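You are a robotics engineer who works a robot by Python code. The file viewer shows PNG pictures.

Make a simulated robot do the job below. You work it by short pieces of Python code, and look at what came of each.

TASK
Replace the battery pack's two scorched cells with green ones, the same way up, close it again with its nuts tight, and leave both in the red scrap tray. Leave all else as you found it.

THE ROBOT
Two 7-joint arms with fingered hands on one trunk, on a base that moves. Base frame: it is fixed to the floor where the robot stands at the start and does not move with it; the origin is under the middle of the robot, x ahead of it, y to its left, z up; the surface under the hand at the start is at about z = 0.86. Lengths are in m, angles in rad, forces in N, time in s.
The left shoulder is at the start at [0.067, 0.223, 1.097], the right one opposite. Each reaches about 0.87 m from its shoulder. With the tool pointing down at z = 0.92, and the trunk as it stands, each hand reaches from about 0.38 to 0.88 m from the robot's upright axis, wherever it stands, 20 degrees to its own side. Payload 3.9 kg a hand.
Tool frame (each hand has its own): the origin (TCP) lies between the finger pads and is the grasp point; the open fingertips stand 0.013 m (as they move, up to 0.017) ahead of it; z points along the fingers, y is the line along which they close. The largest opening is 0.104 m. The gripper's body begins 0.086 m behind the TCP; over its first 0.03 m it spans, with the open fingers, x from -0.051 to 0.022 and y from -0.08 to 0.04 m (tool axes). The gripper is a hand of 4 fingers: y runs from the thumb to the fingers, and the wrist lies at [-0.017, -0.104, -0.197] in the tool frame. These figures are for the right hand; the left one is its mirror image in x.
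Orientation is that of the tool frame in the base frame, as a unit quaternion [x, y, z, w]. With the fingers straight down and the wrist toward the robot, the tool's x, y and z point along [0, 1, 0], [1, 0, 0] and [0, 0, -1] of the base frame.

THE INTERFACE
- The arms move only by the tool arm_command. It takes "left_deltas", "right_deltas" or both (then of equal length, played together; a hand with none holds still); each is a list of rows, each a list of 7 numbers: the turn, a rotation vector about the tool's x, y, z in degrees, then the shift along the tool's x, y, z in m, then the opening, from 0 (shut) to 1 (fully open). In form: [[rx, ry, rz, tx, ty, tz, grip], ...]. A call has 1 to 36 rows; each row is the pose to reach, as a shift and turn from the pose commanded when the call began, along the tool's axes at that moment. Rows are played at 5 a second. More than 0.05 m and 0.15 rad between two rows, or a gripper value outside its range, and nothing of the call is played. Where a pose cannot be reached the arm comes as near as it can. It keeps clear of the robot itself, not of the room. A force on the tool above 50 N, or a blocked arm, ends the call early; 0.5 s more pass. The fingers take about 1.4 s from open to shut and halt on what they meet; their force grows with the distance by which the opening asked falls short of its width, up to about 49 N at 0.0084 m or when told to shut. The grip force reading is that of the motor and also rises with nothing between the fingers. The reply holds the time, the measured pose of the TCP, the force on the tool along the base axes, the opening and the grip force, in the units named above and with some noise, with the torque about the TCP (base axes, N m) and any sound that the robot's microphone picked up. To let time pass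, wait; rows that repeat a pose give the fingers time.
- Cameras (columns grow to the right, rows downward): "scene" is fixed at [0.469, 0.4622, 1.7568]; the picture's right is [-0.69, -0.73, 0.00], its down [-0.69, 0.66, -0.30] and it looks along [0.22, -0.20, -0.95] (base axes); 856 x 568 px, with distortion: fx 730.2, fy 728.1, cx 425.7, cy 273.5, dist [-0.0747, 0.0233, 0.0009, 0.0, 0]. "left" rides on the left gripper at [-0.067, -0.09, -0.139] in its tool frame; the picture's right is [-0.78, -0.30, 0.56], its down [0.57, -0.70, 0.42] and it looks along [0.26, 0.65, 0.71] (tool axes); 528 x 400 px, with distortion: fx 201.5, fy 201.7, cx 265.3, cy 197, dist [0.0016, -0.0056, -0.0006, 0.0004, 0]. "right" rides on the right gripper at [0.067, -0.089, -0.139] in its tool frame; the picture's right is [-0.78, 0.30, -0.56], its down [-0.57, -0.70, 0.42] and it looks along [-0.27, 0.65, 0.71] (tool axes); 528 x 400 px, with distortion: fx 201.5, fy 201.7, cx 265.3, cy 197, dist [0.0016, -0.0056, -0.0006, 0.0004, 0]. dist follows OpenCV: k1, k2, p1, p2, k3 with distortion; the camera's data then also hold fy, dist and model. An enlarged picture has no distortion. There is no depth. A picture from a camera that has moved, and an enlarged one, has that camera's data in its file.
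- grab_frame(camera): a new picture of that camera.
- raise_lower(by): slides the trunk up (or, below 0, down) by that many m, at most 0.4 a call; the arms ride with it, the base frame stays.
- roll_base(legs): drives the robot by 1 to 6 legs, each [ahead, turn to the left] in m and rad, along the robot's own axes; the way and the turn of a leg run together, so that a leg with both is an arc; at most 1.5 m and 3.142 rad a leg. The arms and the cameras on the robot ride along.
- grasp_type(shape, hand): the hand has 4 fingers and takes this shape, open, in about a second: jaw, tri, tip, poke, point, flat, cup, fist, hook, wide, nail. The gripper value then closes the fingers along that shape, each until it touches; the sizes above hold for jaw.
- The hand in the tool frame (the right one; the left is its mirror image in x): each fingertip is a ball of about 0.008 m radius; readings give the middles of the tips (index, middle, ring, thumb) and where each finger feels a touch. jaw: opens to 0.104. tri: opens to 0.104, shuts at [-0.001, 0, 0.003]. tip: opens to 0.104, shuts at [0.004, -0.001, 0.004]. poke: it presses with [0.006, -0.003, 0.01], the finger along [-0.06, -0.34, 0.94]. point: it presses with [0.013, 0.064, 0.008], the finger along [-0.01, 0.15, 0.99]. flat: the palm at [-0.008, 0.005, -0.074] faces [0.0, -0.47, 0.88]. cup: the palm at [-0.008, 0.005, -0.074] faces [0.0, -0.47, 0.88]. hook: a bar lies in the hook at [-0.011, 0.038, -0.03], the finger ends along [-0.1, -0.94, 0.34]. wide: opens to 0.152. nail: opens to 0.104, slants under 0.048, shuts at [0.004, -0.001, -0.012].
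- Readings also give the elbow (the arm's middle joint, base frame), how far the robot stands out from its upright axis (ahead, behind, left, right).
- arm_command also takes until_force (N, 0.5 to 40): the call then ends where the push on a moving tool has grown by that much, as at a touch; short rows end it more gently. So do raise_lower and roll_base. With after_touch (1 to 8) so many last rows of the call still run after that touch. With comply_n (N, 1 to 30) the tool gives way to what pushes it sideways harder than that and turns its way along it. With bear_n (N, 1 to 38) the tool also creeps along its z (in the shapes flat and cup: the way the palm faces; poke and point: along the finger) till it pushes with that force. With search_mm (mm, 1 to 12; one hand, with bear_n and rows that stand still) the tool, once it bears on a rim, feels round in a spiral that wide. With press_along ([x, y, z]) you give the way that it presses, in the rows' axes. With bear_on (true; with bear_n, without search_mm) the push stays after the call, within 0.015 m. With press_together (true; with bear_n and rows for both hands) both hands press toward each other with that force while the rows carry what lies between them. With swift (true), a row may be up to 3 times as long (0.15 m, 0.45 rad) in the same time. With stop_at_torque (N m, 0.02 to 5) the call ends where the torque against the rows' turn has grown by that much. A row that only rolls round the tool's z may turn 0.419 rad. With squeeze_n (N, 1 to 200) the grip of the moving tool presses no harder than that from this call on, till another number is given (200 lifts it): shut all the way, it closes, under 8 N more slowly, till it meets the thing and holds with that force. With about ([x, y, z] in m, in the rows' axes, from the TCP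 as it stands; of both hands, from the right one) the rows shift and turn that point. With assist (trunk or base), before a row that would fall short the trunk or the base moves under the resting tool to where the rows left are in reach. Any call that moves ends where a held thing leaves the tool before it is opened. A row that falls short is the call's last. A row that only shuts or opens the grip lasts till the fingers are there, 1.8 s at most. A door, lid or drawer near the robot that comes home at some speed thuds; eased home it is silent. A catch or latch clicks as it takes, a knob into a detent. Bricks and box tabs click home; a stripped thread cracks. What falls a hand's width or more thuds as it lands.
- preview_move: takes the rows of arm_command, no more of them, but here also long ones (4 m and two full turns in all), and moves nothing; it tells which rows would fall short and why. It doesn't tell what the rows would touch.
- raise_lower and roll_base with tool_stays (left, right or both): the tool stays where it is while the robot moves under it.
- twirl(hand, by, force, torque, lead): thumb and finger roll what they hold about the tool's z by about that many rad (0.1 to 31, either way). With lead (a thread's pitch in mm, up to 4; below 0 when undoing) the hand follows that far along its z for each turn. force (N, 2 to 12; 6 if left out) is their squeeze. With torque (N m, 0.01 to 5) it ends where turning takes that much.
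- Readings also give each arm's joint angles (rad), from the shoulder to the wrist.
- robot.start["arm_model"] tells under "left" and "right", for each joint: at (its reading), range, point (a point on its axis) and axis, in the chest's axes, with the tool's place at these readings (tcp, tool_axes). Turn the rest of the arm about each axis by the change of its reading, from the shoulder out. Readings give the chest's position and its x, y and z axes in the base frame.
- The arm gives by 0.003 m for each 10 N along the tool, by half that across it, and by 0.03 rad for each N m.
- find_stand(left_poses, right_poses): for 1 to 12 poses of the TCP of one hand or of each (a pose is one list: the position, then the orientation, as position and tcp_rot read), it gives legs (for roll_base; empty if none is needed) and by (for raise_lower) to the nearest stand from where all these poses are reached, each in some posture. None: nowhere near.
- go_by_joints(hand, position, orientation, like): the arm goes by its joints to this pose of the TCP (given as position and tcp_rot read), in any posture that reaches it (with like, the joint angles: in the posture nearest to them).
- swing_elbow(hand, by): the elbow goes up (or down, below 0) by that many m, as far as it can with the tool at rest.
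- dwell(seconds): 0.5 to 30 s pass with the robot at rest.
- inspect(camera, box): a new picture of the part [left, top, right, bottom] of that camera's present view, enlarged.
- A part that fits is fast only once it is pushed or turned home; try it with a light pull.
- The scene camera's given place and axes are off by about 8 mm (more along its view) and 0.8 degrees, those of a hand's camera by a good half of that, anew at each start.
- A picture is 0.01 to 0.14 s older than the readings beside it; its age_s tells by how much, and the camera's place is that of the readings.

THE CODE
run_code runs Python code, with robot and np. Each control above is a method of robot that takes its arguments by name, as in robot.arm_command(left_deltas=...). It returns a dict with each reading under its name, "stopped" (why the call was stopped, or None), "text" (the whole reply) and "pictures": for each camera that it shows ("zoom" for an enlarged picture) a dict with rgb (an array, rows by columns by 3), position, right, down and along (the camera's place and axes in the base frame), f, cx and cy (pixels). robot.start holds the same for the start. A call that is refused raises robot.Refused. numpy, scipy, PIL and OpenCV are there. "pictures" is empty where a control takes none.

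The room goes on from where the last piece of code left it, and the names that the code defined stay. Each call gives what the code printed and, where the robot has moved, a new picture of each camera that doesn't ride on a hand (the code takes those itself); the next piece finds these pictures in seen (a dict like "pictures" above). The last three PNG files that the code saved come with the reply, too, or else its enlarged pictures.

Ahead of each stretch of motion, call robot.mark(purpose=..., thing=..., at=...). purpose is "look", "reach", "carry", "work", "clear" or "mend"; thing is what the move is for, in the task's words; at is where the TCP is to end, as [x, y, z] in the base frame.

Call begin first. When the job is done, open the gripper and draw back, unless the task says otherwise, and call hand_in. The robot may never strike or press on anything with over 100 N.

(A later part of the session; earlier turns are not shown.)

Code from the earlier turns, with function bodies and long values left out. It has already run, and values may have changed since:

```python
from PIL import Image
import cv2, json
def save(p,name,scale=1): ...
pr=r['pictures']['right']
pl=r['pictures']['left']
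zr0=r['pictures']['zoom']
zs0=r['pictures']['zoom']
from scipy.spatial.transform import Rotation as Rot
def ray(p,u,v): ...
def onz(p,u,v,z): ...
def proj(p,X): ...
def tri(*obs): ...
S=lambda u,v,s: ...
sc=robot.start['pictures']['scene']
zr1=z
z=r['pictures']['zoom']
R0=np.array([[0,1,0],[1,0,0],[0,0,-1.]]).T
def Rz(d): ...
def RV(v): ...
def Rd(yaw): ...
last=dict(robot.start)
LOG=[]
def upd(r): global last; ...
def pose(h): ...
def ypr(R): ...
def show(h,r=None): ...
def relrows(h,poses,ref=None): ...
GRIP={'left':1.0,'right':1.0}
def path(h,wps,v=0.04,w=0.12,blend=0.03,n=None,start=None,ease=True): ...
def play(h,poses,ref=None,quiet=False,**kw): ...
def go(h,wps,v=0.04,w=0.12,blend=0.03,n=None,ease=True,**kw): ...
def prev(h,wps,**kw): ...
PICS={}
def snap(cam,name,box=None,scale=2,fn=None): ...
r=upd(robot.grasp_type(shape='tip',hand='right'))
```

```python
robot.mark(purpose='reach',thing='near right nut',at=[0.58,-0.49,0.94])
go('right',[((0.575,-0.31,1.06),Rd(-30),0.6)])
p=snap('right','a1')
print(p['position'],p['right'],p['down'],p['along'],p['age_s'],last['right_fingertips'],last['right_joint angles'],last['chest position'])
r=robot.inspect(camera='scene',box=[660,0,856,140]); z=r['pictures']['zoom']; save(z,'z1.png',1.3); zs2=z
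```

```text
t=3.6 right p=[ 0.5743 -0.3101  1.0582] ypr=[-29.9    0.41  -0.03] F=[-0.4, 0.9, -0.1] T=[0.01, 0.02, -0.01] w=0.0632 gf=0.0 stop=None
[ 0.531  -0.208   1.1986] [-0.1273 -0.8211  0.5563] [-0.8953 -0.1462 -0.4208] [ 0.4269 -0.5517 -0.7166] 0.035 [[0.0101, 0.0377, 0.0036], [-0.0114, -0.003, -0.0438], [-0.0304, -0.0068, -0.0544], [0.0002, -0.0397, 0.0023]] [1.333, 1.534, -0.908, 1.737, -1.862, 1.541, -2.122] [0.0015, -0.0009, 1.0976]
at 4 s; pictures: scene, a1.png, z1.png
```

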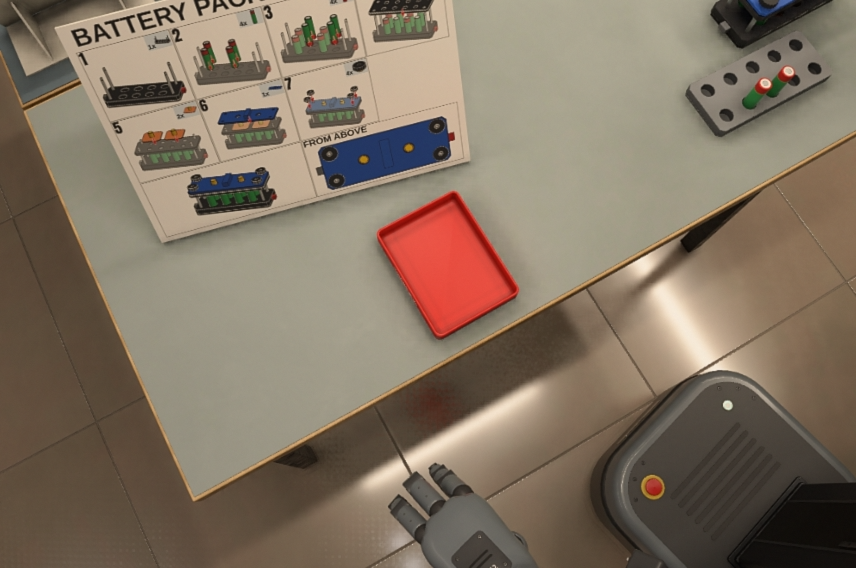

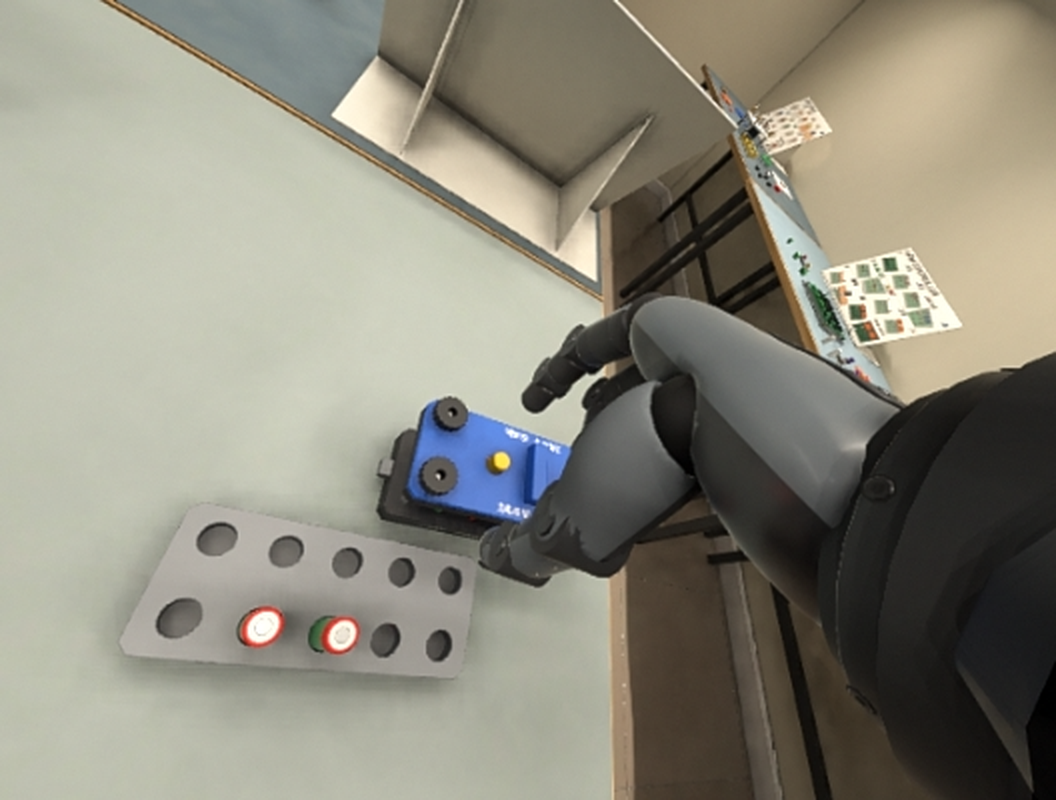

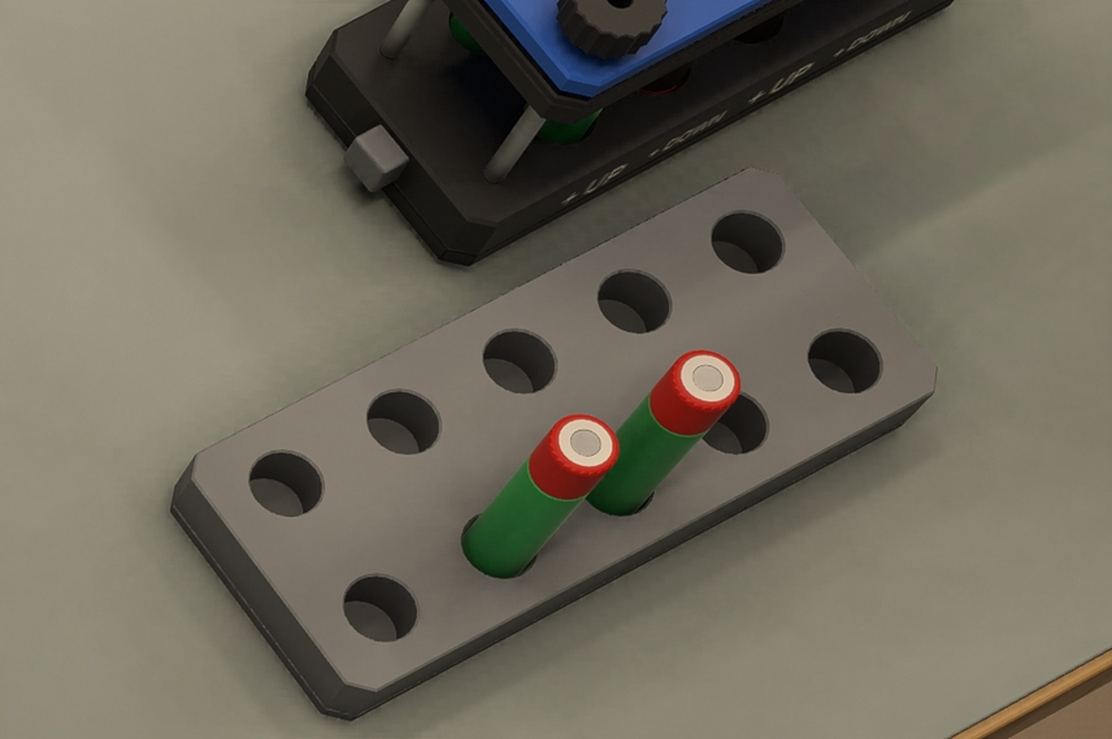

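```python
snap('right','a1p',[180,190,300,281]); snap('right','a1r',[55,230,245,350])
r=robot.inspect(camera='scene',box=[680,25,840,140]); zs3=r['pictures']['zoom']; save(zs3,'z1.png',1.3)
for k in ('a1p','a1r'): print({a:b for a,b in PICS[k].items() if a not in('rgb','state')})
```

```text
{'position': array([ 0.531 , -0.208 ,  1.1986]), 'right': array([-0.1273, -0.8211,  0.5563]), 'down': array([-0.8953, -0.1462, -0.4208]), 'along': array([ 0.4269, -0.5517, -0.7166]), 'f': 883.6, 'cx': 375.1, 'cy': 30.5, 'age_s': 0.035, 'cam': 'right'}
{'position': array([ 0.531 , -0.208 ,  1.1986]), 'right': array([-0.1273, -0.8211,  0.5563]), 'down': array([-0.8953, -0.1462, -0.4208]), 'along': array([ 0.4269, -0.5517, -0.7166]), 'f': 550.1, 'cx': 583.4, 'cy': -57.7, 'age_s': 0.035, 'cam': 'right'}
at 4 s; pictures: a1p.png, a1r.png, z1.png
```

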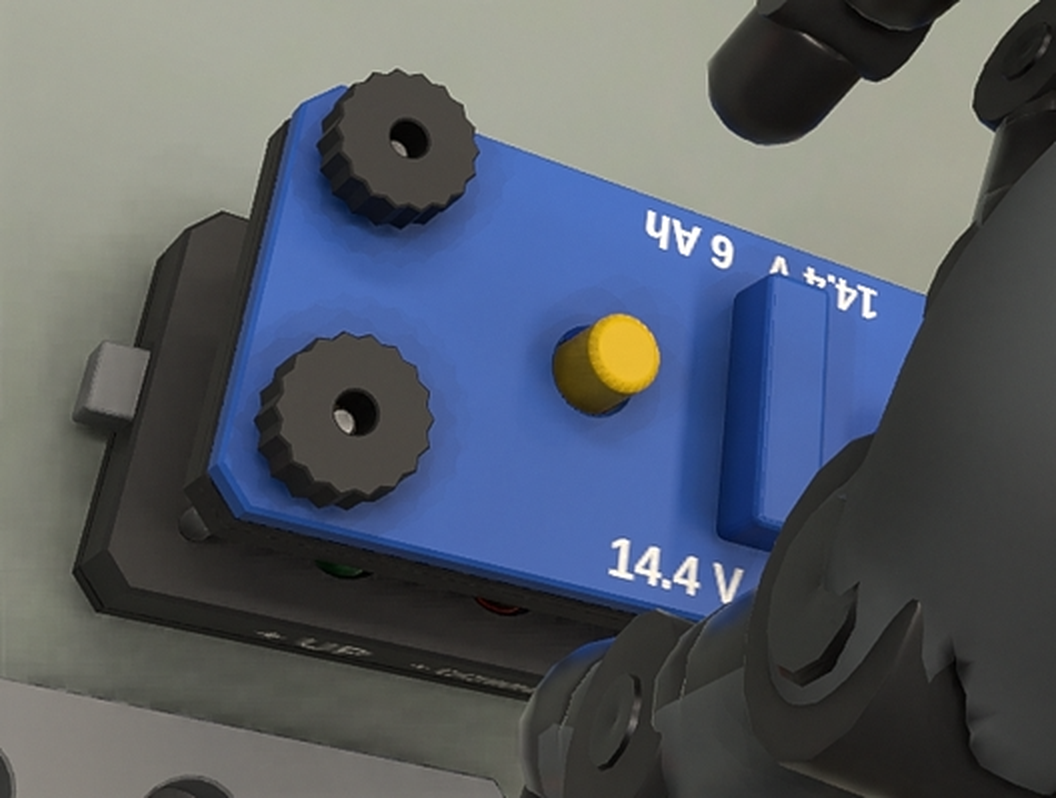

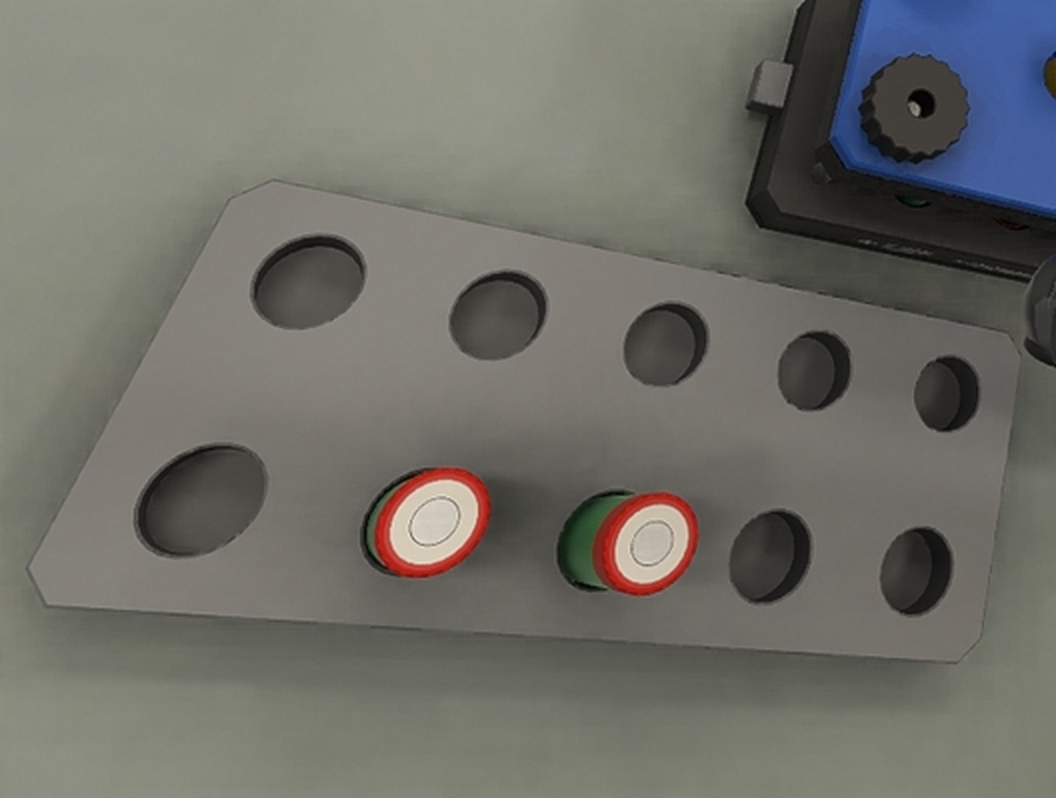

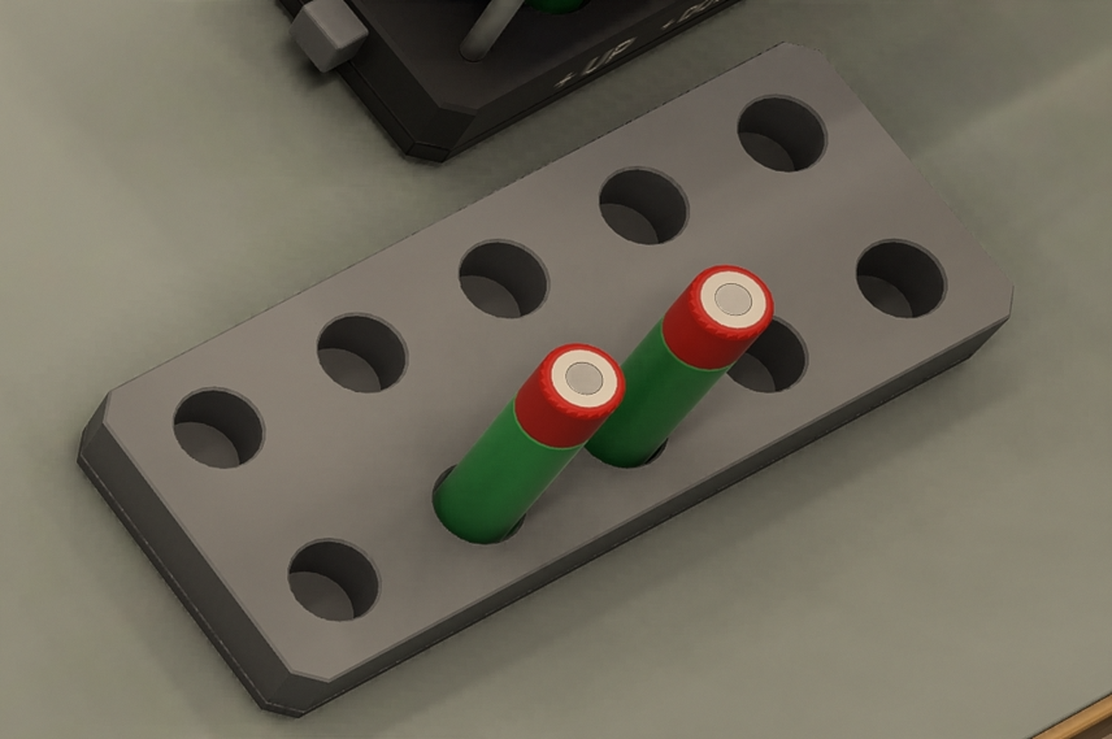

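```python
A=PICS['a1p'];B=PICS['a1r']
print('NL',tri((zr1,*S(483,320,2)),(A,*S(356,413,2))))
print('FL',tri((zr1,*S(511,117,2)),(A,*S(410,138,2))))
print('k1',tri((zr1,*S(627,366,2)),(A,*S(626,354,2))))
print('spareA',tri((zr0,*S(365,389,2)),(B,*S(435,521,2))))
print('spareB',tri((zr0,*S(457,484,2)),(B,*S(652,543,2))))
print('near1',tri((zr0,*S(146,299,2)),(B,*S(202,499,2))))
print('near5',tri((zr0,*S(492,647,2)),(B,*S(917,571,2))))
print('far5',tri((zr0,*S(521,505,2)),(B,*S(947,393,2))))
print('far2',tri((zr0,*S(284,261,2)),(B,*S(499,314,2))))
for n,(u,v) in dict(nNL=(660,245),nFL=(679,121),nNR=(971,570),nFR=(966,428),k1=(748,274),k2=(876,407)).items():
    print(n,onz(zr0,*S(u,v,2),0.945))
```

```text
NL (array([ 0.6075, -0.3148,  0.9488]), [0.0017, 0.0017])
FL (array([ 0.6555, -0.3263,  0.9483]), [0.0018, 0.0018])
k1 (array([ 0.6206, -0.3656,  0.9464]), [0.0018, 0.0018])
spareA (array([ 0.5311, -0.2262,  0.9194]), [0.0015, 0.0015])
spareB (array([ 0.5214, -0.2652,  0.9191]), [0.0017, 0.0017])
near1 (array([ 0.5415, -0.1872,  0.866 ]), [0.0016, 0.0016])
near5 (array([ 0.5019, -0.3435,  0.8681]), [0.0017, 0.0017])
far5 (array([ 0.5451, -0.3544,  0.8678]), [0.0016, 0.0016])
far2 (array([ 0.5748, -0.2373,  0.8667]), [0.0016, 0.0016])
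nNL [ 0.6117 -0.3194  0.945 ]
nFL [ 0.6598 -0.3316  0.945 ]
nNR [ 0.5752 -0.4799  0.945 ]
nFR [ 0.6229 -0.4915  0.945 ]
k1 [ 0.6227 -0.3657  0.945 ]
k2 [ 0.6078 -0.434   0.945 ]
at 4 s; pictures: none, as the robot has not moved
```

```python
go('right',[((0.572,-0.475,1.02),Rd(-59),0.42)])
p=snap('right','a2')
print(p['position'],p['right'],p['down'],p['along'],p['age_s'],last['right_fingertips'],last['right_joint angles'],last['chest position'])
```

```text
t=5.3 right p=[ 0.5707 -0.4738  1.0232] ypr=[-59.26   0.05   0.25] F=[0.2, 0.0, -0.6] T=[0.0, 0.02, 0.0] w=0.0434 gf=0.0 stop=None
[ 0.5817 -0.3642  1.1615] [-0.5191 -0.6517  0.5529] [-0.8481  0.3127 -0.4277] [ 0.1059 -0.691  -0.7151] 0.034 [[0.0089, 0.0285, 0.0045], [-0.0114, -0.003, -0.0438], [-0.0304, -0.0068, -0.0544], [-0.0003, -0.0292, 0.0022]] [1.211, 1.656, -0.956, 1.539, -1.96, 1.545, -1.943] [0.0016, -0.001, 1.0976]
at 5 s; pictures: scene, a2.png
```

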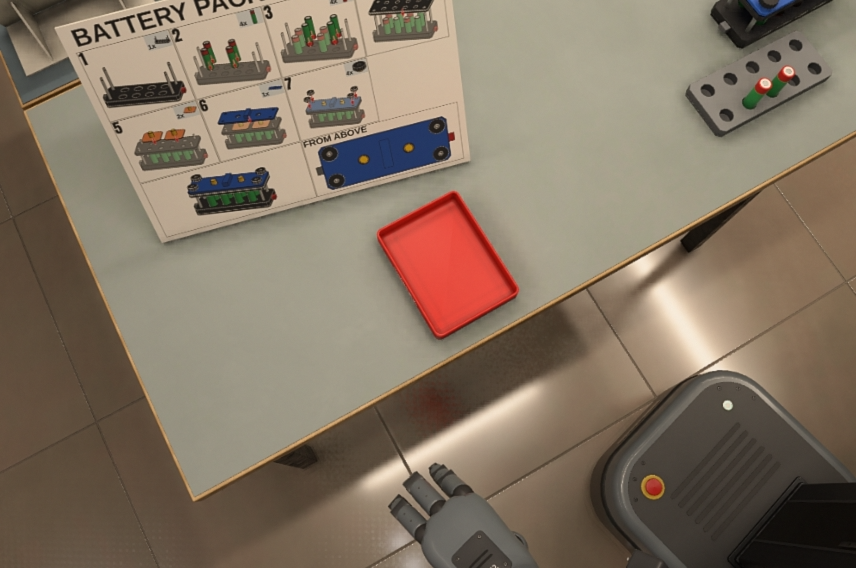

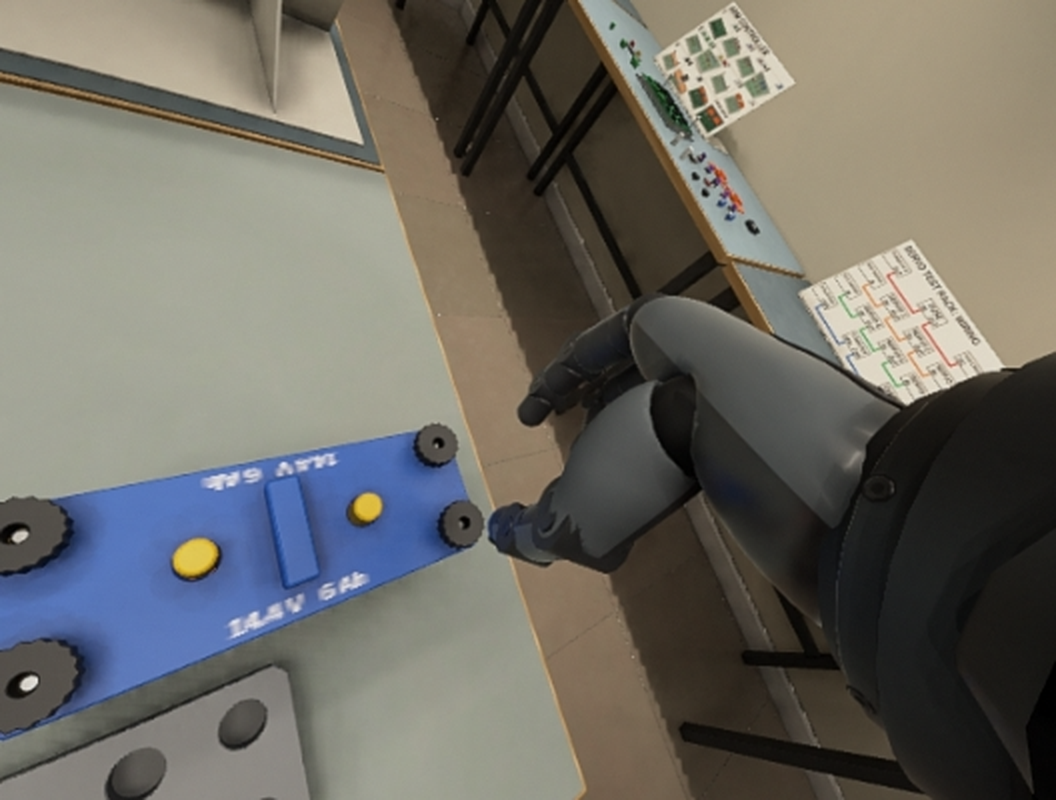

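```python
snap('right','a2r',[165,190,297,290]); snap('right','a2l',[0,235,180,371]); snap('right','a2k',[40,315,170,400])
```

```text
at 5 s; pictures: a2r.png, a2l.png, a2k.png
```

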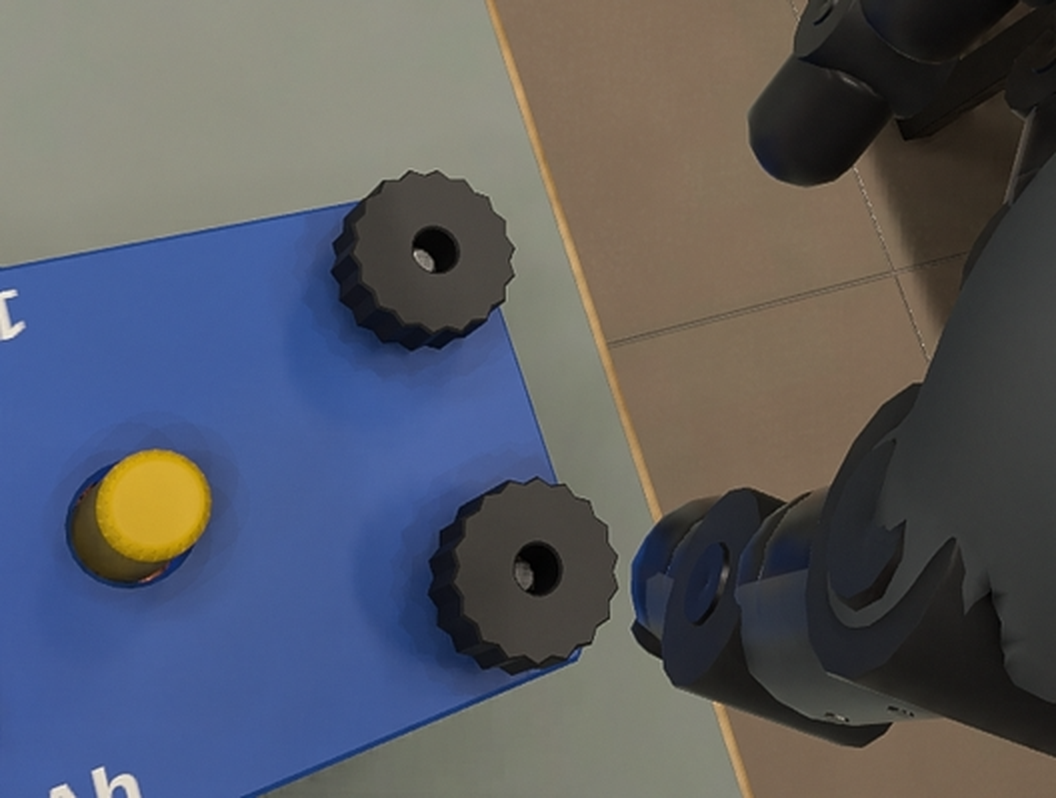

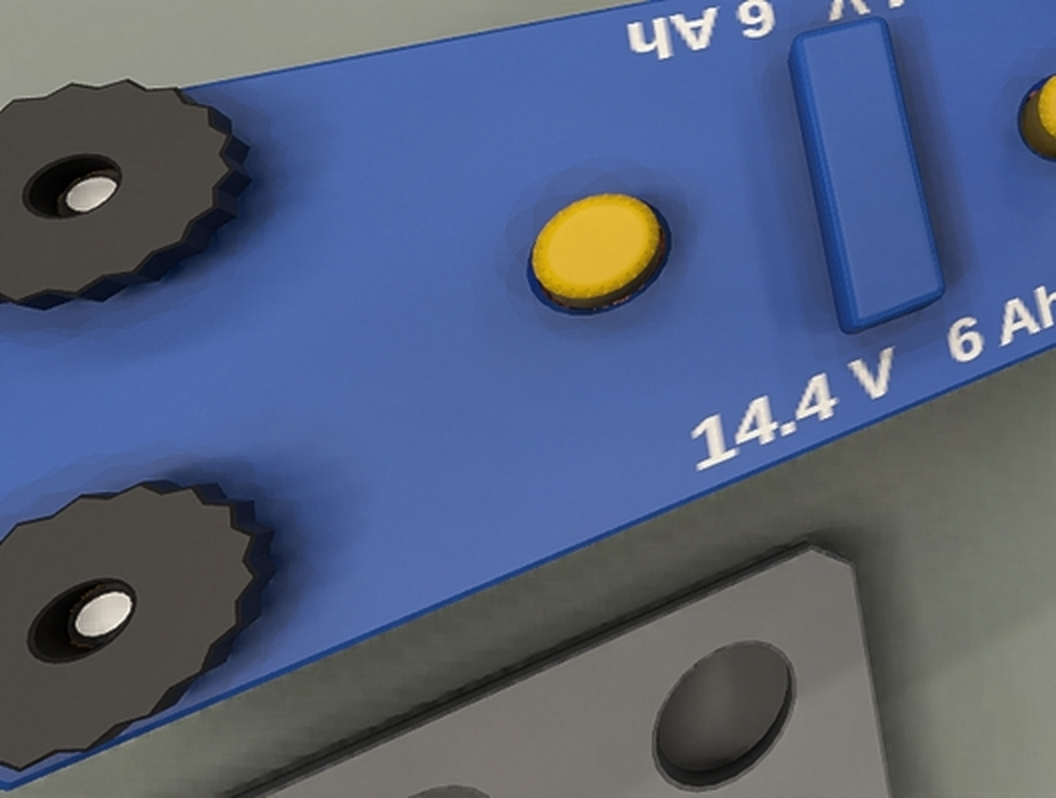

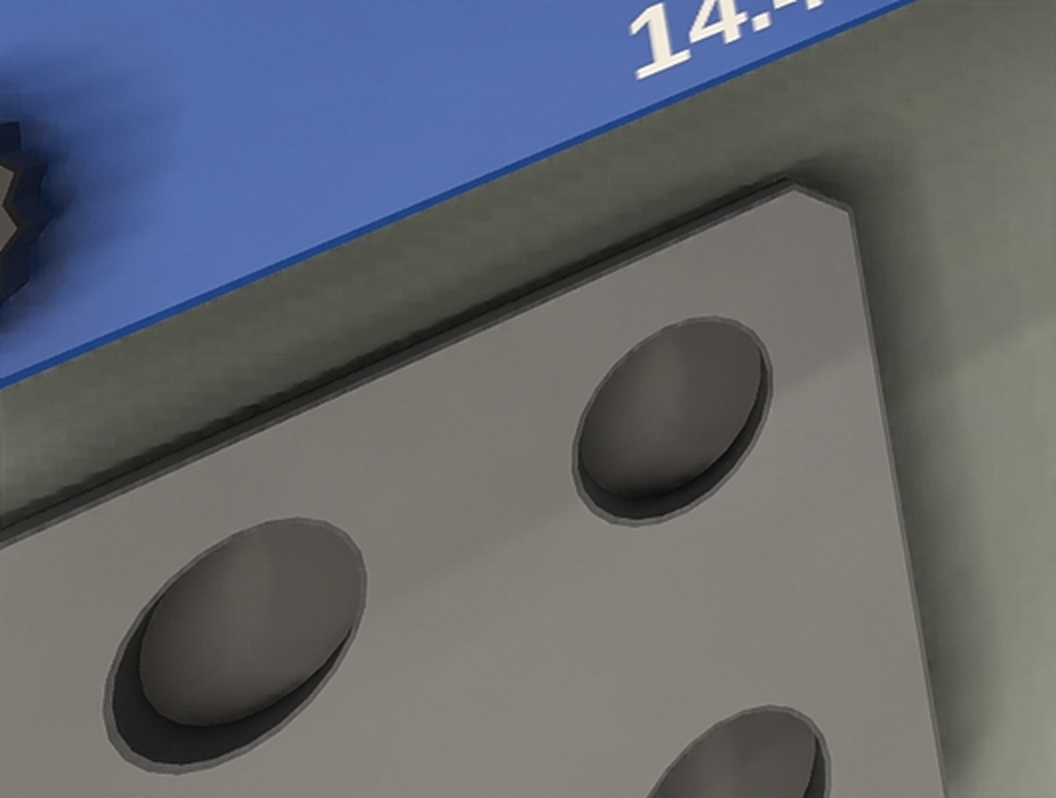

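```python
from scipy.optimize import least_squares
def camR(p): 
    M=np.stack([p['right'],p['down'],p['along']],1); u,s,vt=np.linalg.svd(M); return u@vt
for k in ('a0','a1','a2'):
    p=PICS[k];st=p['state'];R=Rot.from_quat(st['right_tcp_rot']).as_matrix()
    print(R.T@(p['position']-st['right_position']),Rot.from_matrix(R.T@camR(p)).as_rotvec())
for z in (zr0,zr1): z['cam']='right'; z['state']=PICS['a0']['state']
PICS['zr0']=zr0;PICS['zr1']=zr1
CAL={'right':np.zeros(6),'left':np.zeros(6),'scene':np.zeros(6)}
def cor(p,c=None):
    if isinstance(p,str): p=PICS[p]
    c=CAL[p.get('cam','scene')] if c is None else c
    M=camR(p); q=dict(p); q['position']=p['position']+M@c[:3]; M2=M@Rot.from_rotvec(c[3:]).as_matrix()
    q['right'],q['down'],q['along']=M2.T; return q
OBS=[('zr1','NL',483,320),('zr1','FL',511,117),('zr1','k1',627,366),('zr1','k2',830,582),('zr1','FR',971,608),('zr0','NR',971,570),
('zr0','sA',365,389),('zr0','sB',457,484),('zr0','n1',146,299),('zr0','n4',407,564),('zr0','n5',492,647),('zr0','f2',284,261),('zr0','f5',521,505),
('a1p','NL',356,413),('a1p','FL',410,138),('a1p','k1',626,354),('a1r','sA',435,521),('a1r','sB',652,543),('a1r','f2',499,314),('a1r','f4',814,370),('a1r','f5',947,393),('a1r','n1',202,499),('a1r','n4',770,556),('a1r','n5',917,571),
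('a2r','FR',436,249),('a2r','NR',538,568),('a2r','k2',155,505),('a2l','FL',73,186),('a2l','NL',82,621),('a2l','k1',597,250),('a2k','f5',672,421),('a2k','f4',235,645)]
TIPOBS=[('a2r',806,129),('a1p',766,86)]
def tipw(p,i,h='right'):
    st=p['state'];return np.array(st[h+'_position'])+Rot.from_quat(st[h+'_tcp_rot']).as_matrix()@np.array(st[h+'_fingertips'][i])
def bundle(usetip=True):
    names=sorted({o[1] for o in OBS}); X0=[tri(*[(PICS[o[0]],*S(o[2],o[3],2)) for o in OBS if o[1]==n])[0] for n in names]
    def res(x):
        c=x[:6];X=x[6:].reshape(-1,3);out=[]
        for k,n,u,v in OBS:
            q=cor(k,c);out+=list((proj(q,X[names.index(n)])[0]-S(u,v,2))/q['f']/0.001)
        if usetip:
            for k,u,v in TIPOBS:
                q=cor(k,c);out+=list((proj(q,tipw(q,0))[0]-S(u,v,2))/q['f']/0.004)
        out+=list(c[:3]/0.004)+list(c[3:]/0.008); return np.array(out)
    s=least_squares(res,np.r_[np.zeros(6),np.ravel(X0)],x_scale=1e-3)
    C=np.linalg.inv(s.jac.T@s.jac)
    print('cal',s.x[:6],'sd',np.sqrt(np.diag(C))[:6],'rms',np.sqrt(np.mean(s.fun**2)),'tipres',s.fun[2*len(OBS):-6])
    return s.x[:6],dict(zip(names,s.x[6:].reshape(-1,3)))
for ut in (False,True):
    c,PT=bundle(ut)
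    for n in PT: print(n,PT[n])
```

```text
[ 0.0679 -0.0901 -0.1396] [-0.628   0.8182  2.4426]
[ 0.0669 -0.0894 -0.1398] [-0.63    0.8236  2.4394]
[ 0.0661 -0.0887 -0.1379] [-0.6288  0.822   2.4422]
cal [-0.0067  0.0067 -0.0082 -0.004  -0.0134 -0.0114] sd [0.0026 0.002  0.0032 0.005  0.0021 0.0019] rms 0.6242691091650038 tipres []
FL [ 0.6416 -0.3127  0.9488]
FR [ 0.6076 -0.4678  0.9494]
NL [ 0.5948 -0.3025  0.9492]
NR [ 0.5609 -0.4575  0.9499]
f2 [ 0.5605 -0.2256  0.8698]
f4 [ 0.542  -0.3028  0.87  ]
f5 [ 0.5327 -0.3416  0.8703]
k1 [ 0.6078 -0.352   0.9469]
k2 [ 0.5937 -0.418   0.9471]
n1 [ 0.5271 -0.1766  0.8698]
n4 [ 0.4991 -0.2928  0.8702]
n5 [ 0.4899 -0.3314  0.871 ]
sA [ 0.5181 -0.2155  0.9218]
sB [ 0.5089 -0.2542  0.9211]
cal [ 0.0019  0.0005 -0.018  -0.0064 -0.0135 -0.012 ] sd [0.0007 0.001  0.0016 0.0042 0.0019 0.0018] rms 0.7511729435858074 tipres [ 0.0967 -0.4702  0.7489 -0.3806]
FL [ 0.641  -0.3133  0.9634]
FR [ 0.6068 -0.4678  0.9644]
NL [ 0.5943 -0.303   0.9638]
NR [ 0.5603 -0.4576  0.9649]
f2 [ 0.5599 -0.2263  0.8845]
f4 [ 0.5414 -0.3032  0.8851]
f5 [ 0.5321 -0.3419  0.8854]
k1 [ 0.6071 -0.3525  0.9615]
k2 [ 0.593  -0.4183  0.9619]
n1 [ 0.5266 -0.1773  0.8845]
n4 [ 0.4986 -0.2933  0.8851]
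n5 [ 0.4894 -0.3318  0.886 ]
sA [ 0.5177 -0.2162  0.9364]
sB [ 0.5085 -0.2548  0.9359]
at 5 s; pictures: none, as the robot has not moved
```

```python
AM=robot.start['arm_model']
def fk(h,q,allj=False):
    m=AM[h];R=np.eye(3);t=np.zeros(3);J=[]
    for i in range(7):
        a=np.array(m['axis'][i]);a/=np.linalg.norm(a);p=np.array(m['point'][i])
        J.append((R@p+t,R@a))
        Ri=Rot.from_rotvec(a*(q[i]-m['at'][i])).as_matrix(); t=R@(p-Ri@p)+t; R=R@Ri
    P=R@np.array(m['tcp'])+t; Rt=R@np.array(m['tool_axes']).T
    return (P,Rt,J) if allj else (P,Rt)
for k in ('a0','a1','a2'):
    p=PICS[k];st=p['state'];R=Rot.from_quat(st['right_tcp_rot']).as_matrix();M=camR(p)
    P,Rt=fk('right',st['right_joint angles']);P=P+st['chest position']
    print(k,'tcp in cam',M.T@(st['right_position']-p['position']),'fk in cam',M.T@(P-p['position']),'fk-read',P-st['right_position'],Rot.from_matrix(Rt@R.T).as_rotvec(), Rot.from_matrix(Rt.T@M).as_rotvec(),st['robot x, y, heading'],st['chest axes'])
for k in ('a0','a1','a2','zr0','zr1','a1p','a1r','a2r','a2l','a2k'): print(k,PICS[k]['f'],PICS[k]['cx'],PICS[k]['cy'],PICS[k]['rgb'].shape,PICS[k]['position'])
for n in ('NL','FL','k1','f5'):
    print(n,tri(*[(PICS[o[0]],*S(o[2],o[3],2)) for o in OBS if o[1]==n]), [tri(*[(PICS[o[0]],*S(o[2],o[3],2)) for j,o in enumerate([o for o in OBS if o[1]==n]) if j!=i]) for i in range(3)])
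```

```text
a0 tcp in cam [0.0018 0.0346 0.1761] fk in cam [0.0036 0.0342 0.177 ] fk-read [ 0.0014 -0.0014  0.0006] [ 0.0009  0.0016 -0.0041] [-0.6274  0.8205  2.438 ] [0.0012, 0.0007, -0.005] [[1.0, 0.0, -0.0001], [0.0, 1.0, -0.0001], [0.0001, 0.0001, 1.0]]
a1 tcp in cam [0.0002 0.0352 0.1754] fk in cam [0.0018 0.0344 0.1758] fk-read [ 0.0007 -0.0014  0.0009] [-0.0015 -0.0022  0.0016] [-0.6297  0.8201  2.4417] [0.0012, 0.0007, -0.005] [[1.0, 0.0, -0.0001], [0.0, 1.0, -0.0001], [0.0001, 0.0001, 1.0]]
a2 tcp in cam [0.0007 0.0342 0.1735] fk in cam [0.001  0.0325 0.1744] fk-read [ 0.0013 -0.0014  0.0002] [ 0.0008 -0.0006  0.    ] [-0.6301  0.8221  2.4416] [0.0012, 0.0007, -0.005] [[1.0, -0.0001, -0.0001], [0.0001, 1.0, 0.0], [0.0001, 0.0, 1.0]]
a0 201.5 265.3 197.0 (400, 528, 3) [0.4148 0.0704 1.2138]
a1 201.5 265.3 197.0 (400, 528, 3) [ 0.531  -0.208   1.1986]
a2 201.5 265.3 197.0 (400, 528, 3) [ 0.5817 -0.3642  1.1615]
zr0 658.9 1.0 -189.1 (399, 528, 3) [0.4149 0.0704 1.2138]
zr1 1056.2 -286.6 -339.4 (399, 528, 3) [0.4149 0.0704 1.2138]
a1p 883.6 375.1 30.5 (399, 528, 3) [ 0.531  -0.208   1.1986]
a1r 550.1 583.4 -57.7 (399, 528, 3) [ 0.531  -0.208   1.1986]
a2r 804.2 401.1 27.8 (399, 528, 3) [ 0.5817 -0.3642  1.1615]
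a2l 558.1 764.4 -103.8 (399, 528, 3) [ 0.5817 -0.3642  1.1615]
a2k 775.8 895.6 -431.5 (399, 528, 3) [ 0.5817 -0.3642  1.1615]
NL (array([ 0.6049, -0.3154,  0.9487]), [0.0043, 0.001, 0.0052]) [(array([ 0.6029, -0.3162,  0.9487]), [0.0031, 0.0031]), (array([ 0.6044, -0.3154,  0.9486]), [0.0047, 0.0047]), (array([ 0.6075, -0.3148,  0.9488]), [0.0017, 0.0017])]
FL (array([ 0.6524, -0.3263,  0.9484]), [0.0046, 0.0012, 0.0056]) [(array([ 0.65  , -0.327 ,  0.9486]), [0.0033, 0.0033]), (array([ 0.6519, -0.326 ,  0.948 ]), [0.0051, 0.0051]), (array([ 0.6555, -0.3263,  0.9483]), [0.0018, 0.0018])]
k1 (array([ 0.6175, -0.3655,  0.947 ]), [0.0046, 0.0011, 0.0055]) [(array([ 0.6152, -0.3661,  0.9478]), [0.0033, 0.0033]), (array([ 0.617 , -0.3653,  0.9467]), [0.005, 0.005]), (array([ 0.6206, -0.3656,  0.9464]), [0.0018, 0.0018])]
f5 (array([ 0.5426, -0.3548,  0.8688]), [0.0042, 0.0011, 0.0052]) [(array([ 0.5407, -0.3555,  0.87  ]), [0.0031, 0.0031]), (array([ 0.542 , -0.3548,  0.8688]), [0.0047, 0.0047]), (array([ 0.5451, -0.3544,  0.8678]), [0.0016, 0.0016])]
at 5 s; pictures: none, as the robot has not moved
```

```python
MOUNT={}
for h,p in (('right',pr),('left',pl)):
    R=Rot.from_quat(robot.start[h+'_tcp_rot']).as_matrix()
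    MOUNT[h]=(R.T@(p['position']-robot.start[h+'_position']),R.T@camR(p)); print(MOUNT[h])
def tcp_of(p):
    if isinstance(p,str): p=PICS[p]
    t,M=MOUNT[p['cam']];R=camR(p)@M.T; return p['position']-R@t,R
for k in ('a0','a1','a2'): P,R=tcp_of(k); print(k,P,ypr(R))
def tipw(p,i,h='right'):
    P,R=tcp_of(p.get('raw',p));return P+R@np.array(p['state'][h+'_fingertips'][i])
def cor(p,c=None):
    if isinstance(p,str): p=PICS[p]
    c=CAL[p.get('cam','scene')] if c is None else c
    M=camR(p); q=dict(p); q['raw']=p; q['position']=p['position']+M@c[:3]; M2=M@Rot.from_rotvec(c[3:]).as_matrix()
    q['right'],q['down'],q['along']=M2.T; return q
c,PT=bundle(True)
for n in PT: print(n,PT[n])
for k,n,u,v in OBS: print(k,n,np.round(2*(proj(cor(k,c),PT[n])[0]-S(u,v,2)),1),end='; ')
print()
for k,u,v in TIPOBS: print(k,2*proj(PICS[k],tipw(PICS[k],0))+.5,2*proj(PICS[k],tipw(PICS[k],3))+.5,u,v)
print(proj(PICS['a2'],onz(PICS['a2r'],*S(538,568,2),.95))*2+.5,proj(PICS['a2'],onz(PICS['a2l'],*S(82,621,2),.95))*2+.5)
```

```text
(array([ 0.068 , -0.09  , -0.1396]), array([[-0.7767, -0.5713, -0.2653],
       [ 0.2963, -0.703 ,  0.6465],
       [-0.5559,  0.4235,  0.7153]]))
(array([-0.0679, -0.0912, -0.1411]), array([[-0.775 ,  0.5724,  0.2678],
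       [-0.2952, -0.7025,  0.6475],
       [ 0.5588,  0.4228,  0.7134]]))
a0 [0.5052 0.0025 1.0744] [ 0.1575 -0.0909 -0.0862]
a1 [ 0.5749 -0.3117  1.0588] [-29.8113   0.1503  -0.0908]
a2 [ 0.57   -0.4762  1.0218] [-59.2778  -0.1261   0.2652]
cal [ 0.0032  0.0001 -0.0189 -0.0073 -0.0131 -0.0118] sd [0.0007 0.001  0.0016 0.0042 0.0019 0.0018] rms 0.7896948659617963 tipres [-0.049   0.0922  1.0801 -0.8974]
FL [ 0.6404 -0.3137  0.9653]
FR [ 0.6061 -0.4679  0.9664]
NL [ 0.5937 -0.3034  0.9658]
NR [ 0.5597 -0.4577  0.9669]
f2 [ 0.5595 -0.2268  0.8864]
f4 [ 0.5409 -0.3036  0.8872]
f5 [ 0.5316 -0.3422  0.8875]
k1 [ 0.6065 -0.3529  0.9635]
k2 [ 0.5924 -0.4185  0.964 ]
n1 [ 0.5263 -0.1778  0.8864]
n4 [ 0.4982 -0.2938  0.887 ]
n5 [ 0.4889 -0.3322  0.888 ]
sA [ 0.5174 -0.2167  0.9383]
sB [ 0.5081 -0.2553  0.9377]
zr1 NL [-0.2  0.3]; zr1 FL [0.2 2.6]; zr1 k1 [0.6 3.2]; zr1 k2 [-0. -1.]; zr1 FR [0.2 2.3]; zr0 NR [-0.2 -0.9]; zr0 sA [-0.  -0.9]; zr0 sB [0.1 0.5]; zr0 n1 [ 0.  -1.1]; zr0 n4 [-0.2 -1.4]; zr0 n5 [-0.  -0.1]; zr0 f2 [ 0. -1.]; zr0 f5 [-0.1 -1.2]; a1p NL [0.2 0.1]; a1p FL [-0.6  1.1]; a1p k1 [-0.6  1.4]; a1r sA [0.2 0.4]; a1r sB [-0.2 -0.3]; a1r f2 [0.2 0.5]; a1r f4 [-0.2 -0.3]; a1r f5 [-0.1  0. ]; a1r n1 [0.3 0.6]; a1r n4 [0.6 0.8]; a1r n5 [0.1 0.1]; a2r FR [-0.8 -0.7]; a2r NR [0.7 0.4]; a2r k2 [0.3 0.3]; a2l FL [-0.3 -0.7]; a2l NL [-0.1 -0.1]; a2l k1 [-0.6 -0.9]; a2k f5 [0.7 0.5]; a2k f4 [0.2 0.2]; 
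a2r [[809.8123 150.4491]] [[723.6663 626.1508]] 806 129
a1p [[778.5837  96.1668]] [[618.6465 799.0568]] 766 86
[[464.8235 522.7812]] [[ 22.7069 685.3546]]
at 5 s; pictures: none, as the robot has not moved
```

```python
from PIL import ImageDraw
def ballpts(q,X,r):
    d=X-q['position'];d/=np.linalg.norm(d);a=np.cross(d,[0,0.3,1]);a/=np.linalg.norm(a);b=np.cross(d,a)
    t=np.linspace(0,2*np.pi,40);return X+r*(np.outer(np.cos(t),a)+np.outer(np.sin(t),b))
def circ(X,r,n=(0,0,1)):
    n=np.array(n,float);a=np.cross(n,[1,0.1,0]);a/=np.linalg.norm(a);b=np.cross(n,a);b/=np.linalg.norm(b)
    t=np.linspace(0,2*np.pi,48);return np.array(X)+r*(np.outer(np.cos(t),a)+np.outer(np.sin(t),b))
def overlay(p,curves,scale=2,crop=None,fn='o.png',gamma=1.0):
    if isinstance(p,str): p=PICS[p]
    a=np.asarray(p['rgb']).astype(float)
    if gamma!=1: a=255*(a/255)**gamma
    im=Image.fromarray(a.astype(np.uint8)); im=im.resize((int(im.width*scale),int(im.height*scale)),Image.LANCZOS); d=ImageDraw.Draw(im)
    for q,X,col in curves:
        uv=(proj(q,X)+.5)*scale-.5
        if len(uv)==1: u,v=uv[0]; d.line([u-5,v,u+5,v],fill=col); d.line([u,v-5,u,v+5],fill=col)
        else: d.line([tuple(x) for x in uv],fill=col,width=1)
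    if crop: im=im.crop([int(c*scale) for c in crop])
    if fn: im.save(fn)
    return im
cA,_=bundle(False); cB=c
ims=[]
for k in ('a0','a1','a2'):
    cur=[]
    for cc,col in ((np.zeros(6),'lime'),(cA,'red'),(cB,'cyan')):
        q=cor(k,cc)
        for i in (0,3): cur.append((q,ballpts(q,tipw(q,i),0.0075),col))
    ims.append(overlay(k,cur,scale=6,crop=(220,165,300,325),fn=None,gamma=0.7))
W=Image.new('RGB',(480*3,960))
for i,im in enumerate(ims): W.paste(im,(480*i,0))
W.save('o.png')
```

```text
cal [-0.0067  0.0067 -0.0082 -0.004  -0.0134 -0.0114] sd [0.0026 0.002  0.0032 0.005  0.0021 0.0019] rms 0.6242691091650038 tipres []
at 5 s; pictures: o.png
```

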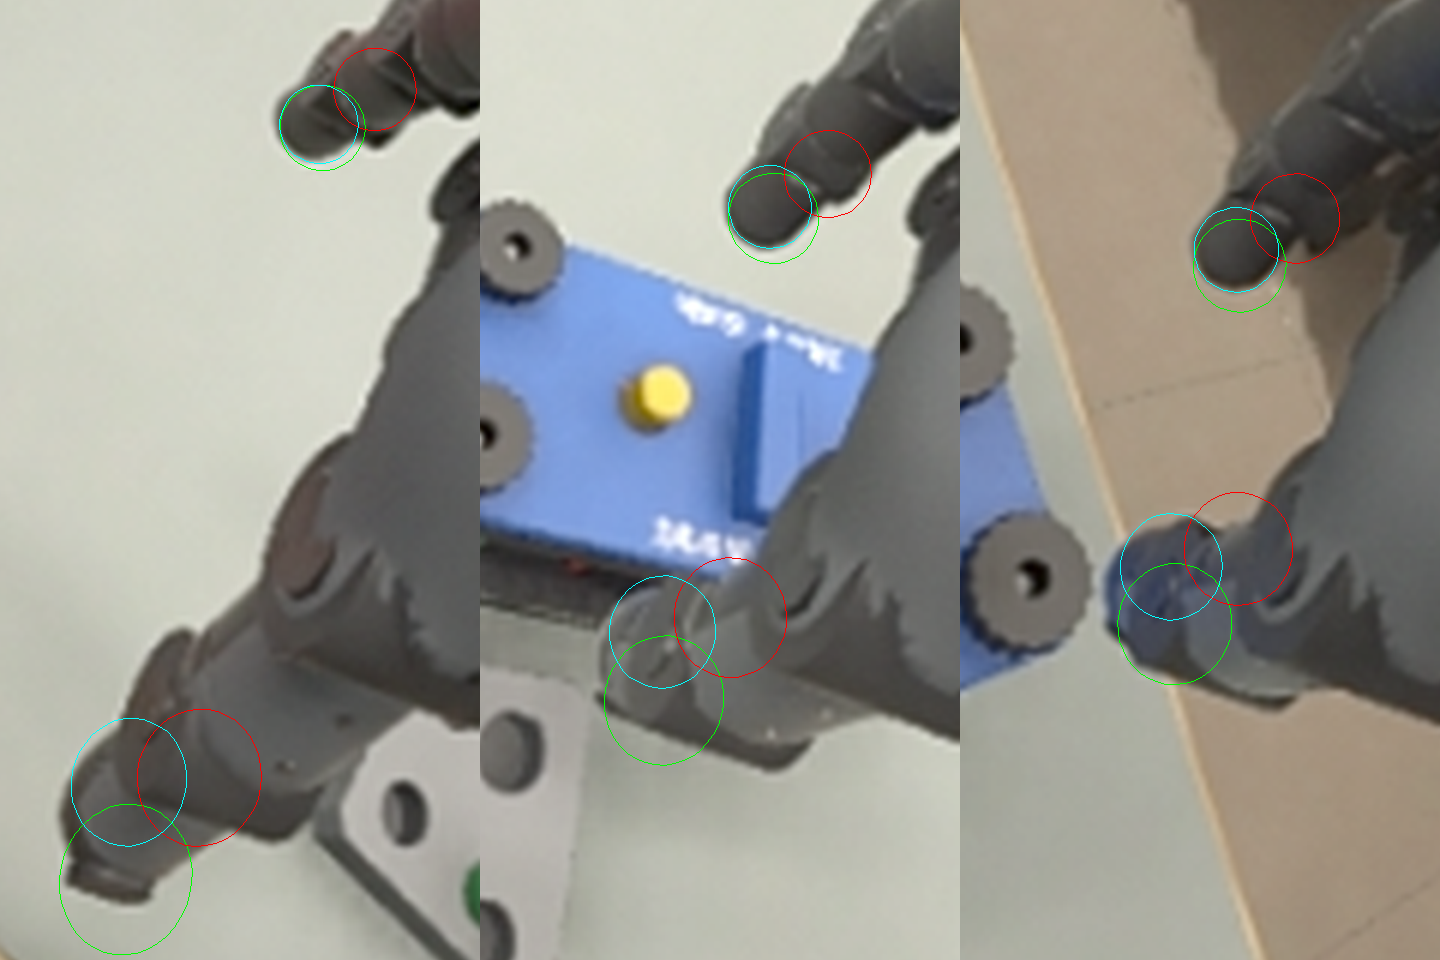

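```python
def f6(u,v,i): return (2*(220+(u-480*i+.5)/6)-.5, 2*(165+(v+.5)/6)-.5)
TIPOBS=[('a2r',0,806,129,.003),('a1p',0,766,86,.003),('a0',0,*f6(315,122,0),.004),('a0',3,*f6(122,818,0),.008),('a1',3,*f6(655,645,1),.008),('a2',3,*f6(1162,582,2),.008)]
def bundle(verbose=True):
    names=sorted({o[1] for o in OBS}); X0=[tri(*[(cor(o[0]),*S(o[2],o[3],2)) for o in OBS if o[1]==n])[0] for n in names]
    ix={n:i for i,n in enumerate(names)}
    groups=[['NL','FL','NR','FR'],['k1','k2'],['n1','n4','n5','f2','f4','f5'],['sA','sB']]
    def res(x):
        c=x[:6];X=x[6:].reshape(-1,3);out=[]
        Q={k:cor(k,c) for k in {o[0] for o in OBS+TIPOBS}}
        for k,n,u,v in OBS:
            q=Q[k];out+=list((proj(q,X[ix[n]])[0]-S(u,v,2))/q['f']/0.001)
        for k,i,u,v,sd in TIPOBS:
            q=Q[k];out+=list((proj(q,tipw(q,i))[0]-S(u,v,2))/q['f']/sd)
        for g in groups:
            z=np.array([X[ix[n],2] for n in g]);out+=list((z-z.mean())/0.0003)
        out+=list(c[:3]/[0.004,.004,.009])+list(c[3:]/0.008); return np.array(out)
    s=least_squares(res,np.r_[CAL['right'],np.ravel(X0)],x_scale=1e-3)
    C=np.linalg.inv(s.jac.T@s.jac)
    print('cal',s.x[:6],'sd',np.sqrt(np.diag(C))[:6],'rms',np.sqrt(np.mean(s.fun**2)),'tipres',s.fun[2*len(OBS):2*len(OBS)+2*len(TIPOBS)])
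    return s.x[:6],dict(zip(names,s.x[6:].reshape(-1,3)))
c,PT=bundle(); CAL['right']=c
for n in PT: print(n,PT[n])
for k,n,u,v in OBS: print(k,n,np.round(2*(proj(cor(k,c),PT[n])[0]-S(u,v,2)),1),end='; ')
print(np.linalg.norm(PT['NL']-PT['NR']),np.linalg.norm(PT['NL']-PT['FL']),np.linalg.norm(PT['k1']-PT['k2']),np.linalg.norm(PT['n1']-PT['n5']))
```

```text
cal [ 0.0036 -0.0005 -0.0193 -0.0067 -0.0136 -0.0107] sd [0.0005 0.0007 0.0012 0.0028 0.0016 0.0014] rms 0.7561971929602127 tipres [-0.5805  1.1712  0.9206 -0.1502  0.3935  1.2715  0.5707 -3.4432  0.6063 -1.0299  0.7816 -1.2334]
FL [ 0.641  -0.3138  0.9658]
FR [ 0.6067 -0.4687  0.966 ]
NL [ 0.5943 -0.3035  0.966 ]
NR [ 0.5601 -0.4586  0.9661]
f2 [ 0.5601 -0.2266  0.887 ]
f4 [ 0.5415 -0.3036  0.8872]
f5 [ 0.5321 -0.3423  0.8872]
k1 [ 0.6071 -0.353   0.9637]
k2 [ 0.5929 -0.419   0.9637]
n1 [ 0.5269 -0.1776  0.887 ]
n4 [ 0.4987 -0.2937  0.8871]
n5 [ 0.4894 -0.3327  0.8872]
sA [ 0.5179 -0.2166  0.9382]
sB [ 0.5086 -0.2552  0.9381]
zr1 NL [ 0.3 -0.1]; zr1 FL [2.  2.1]; zr1 k1 [1.3 2.8]; zr1 k2 [-0.3 -0.8]; zr1 FR [-0.1  2.5]; zr0 NR [-1.3 -0.1]; zr0 sA [-0.6 -1.2]; zr0 sB [0.6 0.2]; zr0 n1 [ 1.  -1.6]; zr0 n4 [ 0.  -1.7]; zr0 n5 [-0.9  0. ]; zr0 f2 [ 1.  -1.4]; zr0 f5 [-0.4 -1.2]; a1p NL [-0.3  0.8]; a1p FL [-0.3  1.4]; a1p k1 [-0.9  2. ]; a1r sA [0.5 0.6]; a1r sB [-0.3 -0.1]; a1r f2 [-0.   0.8]; a1r f4 [-0.4  0.1]; a1r f5 [-0.4  0.5]; a1r n1 [0.1 0.8]; a1r n4 [0.5 1. ]; a1r n5 [ 0.4 -0. ]; a2r FR [-0.8 -0.8]; a2r NR [ 0.6 -0.1]; a2r k2 [0.3 0.2]; a2l FL [-0.4 -0.6]; a2l NL [-0.1 -0.2]; a2l k1 [-0.6 -1. ]; a2k f5 [ 0.7 -0. ]; a2k f4 [ 0.1 -0.1]; 0.15889497334626632 0.047798757818987264 0.06743408833046914 0.15954139523690963
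at 5 s; pictures: none, as the robot has not moved
```

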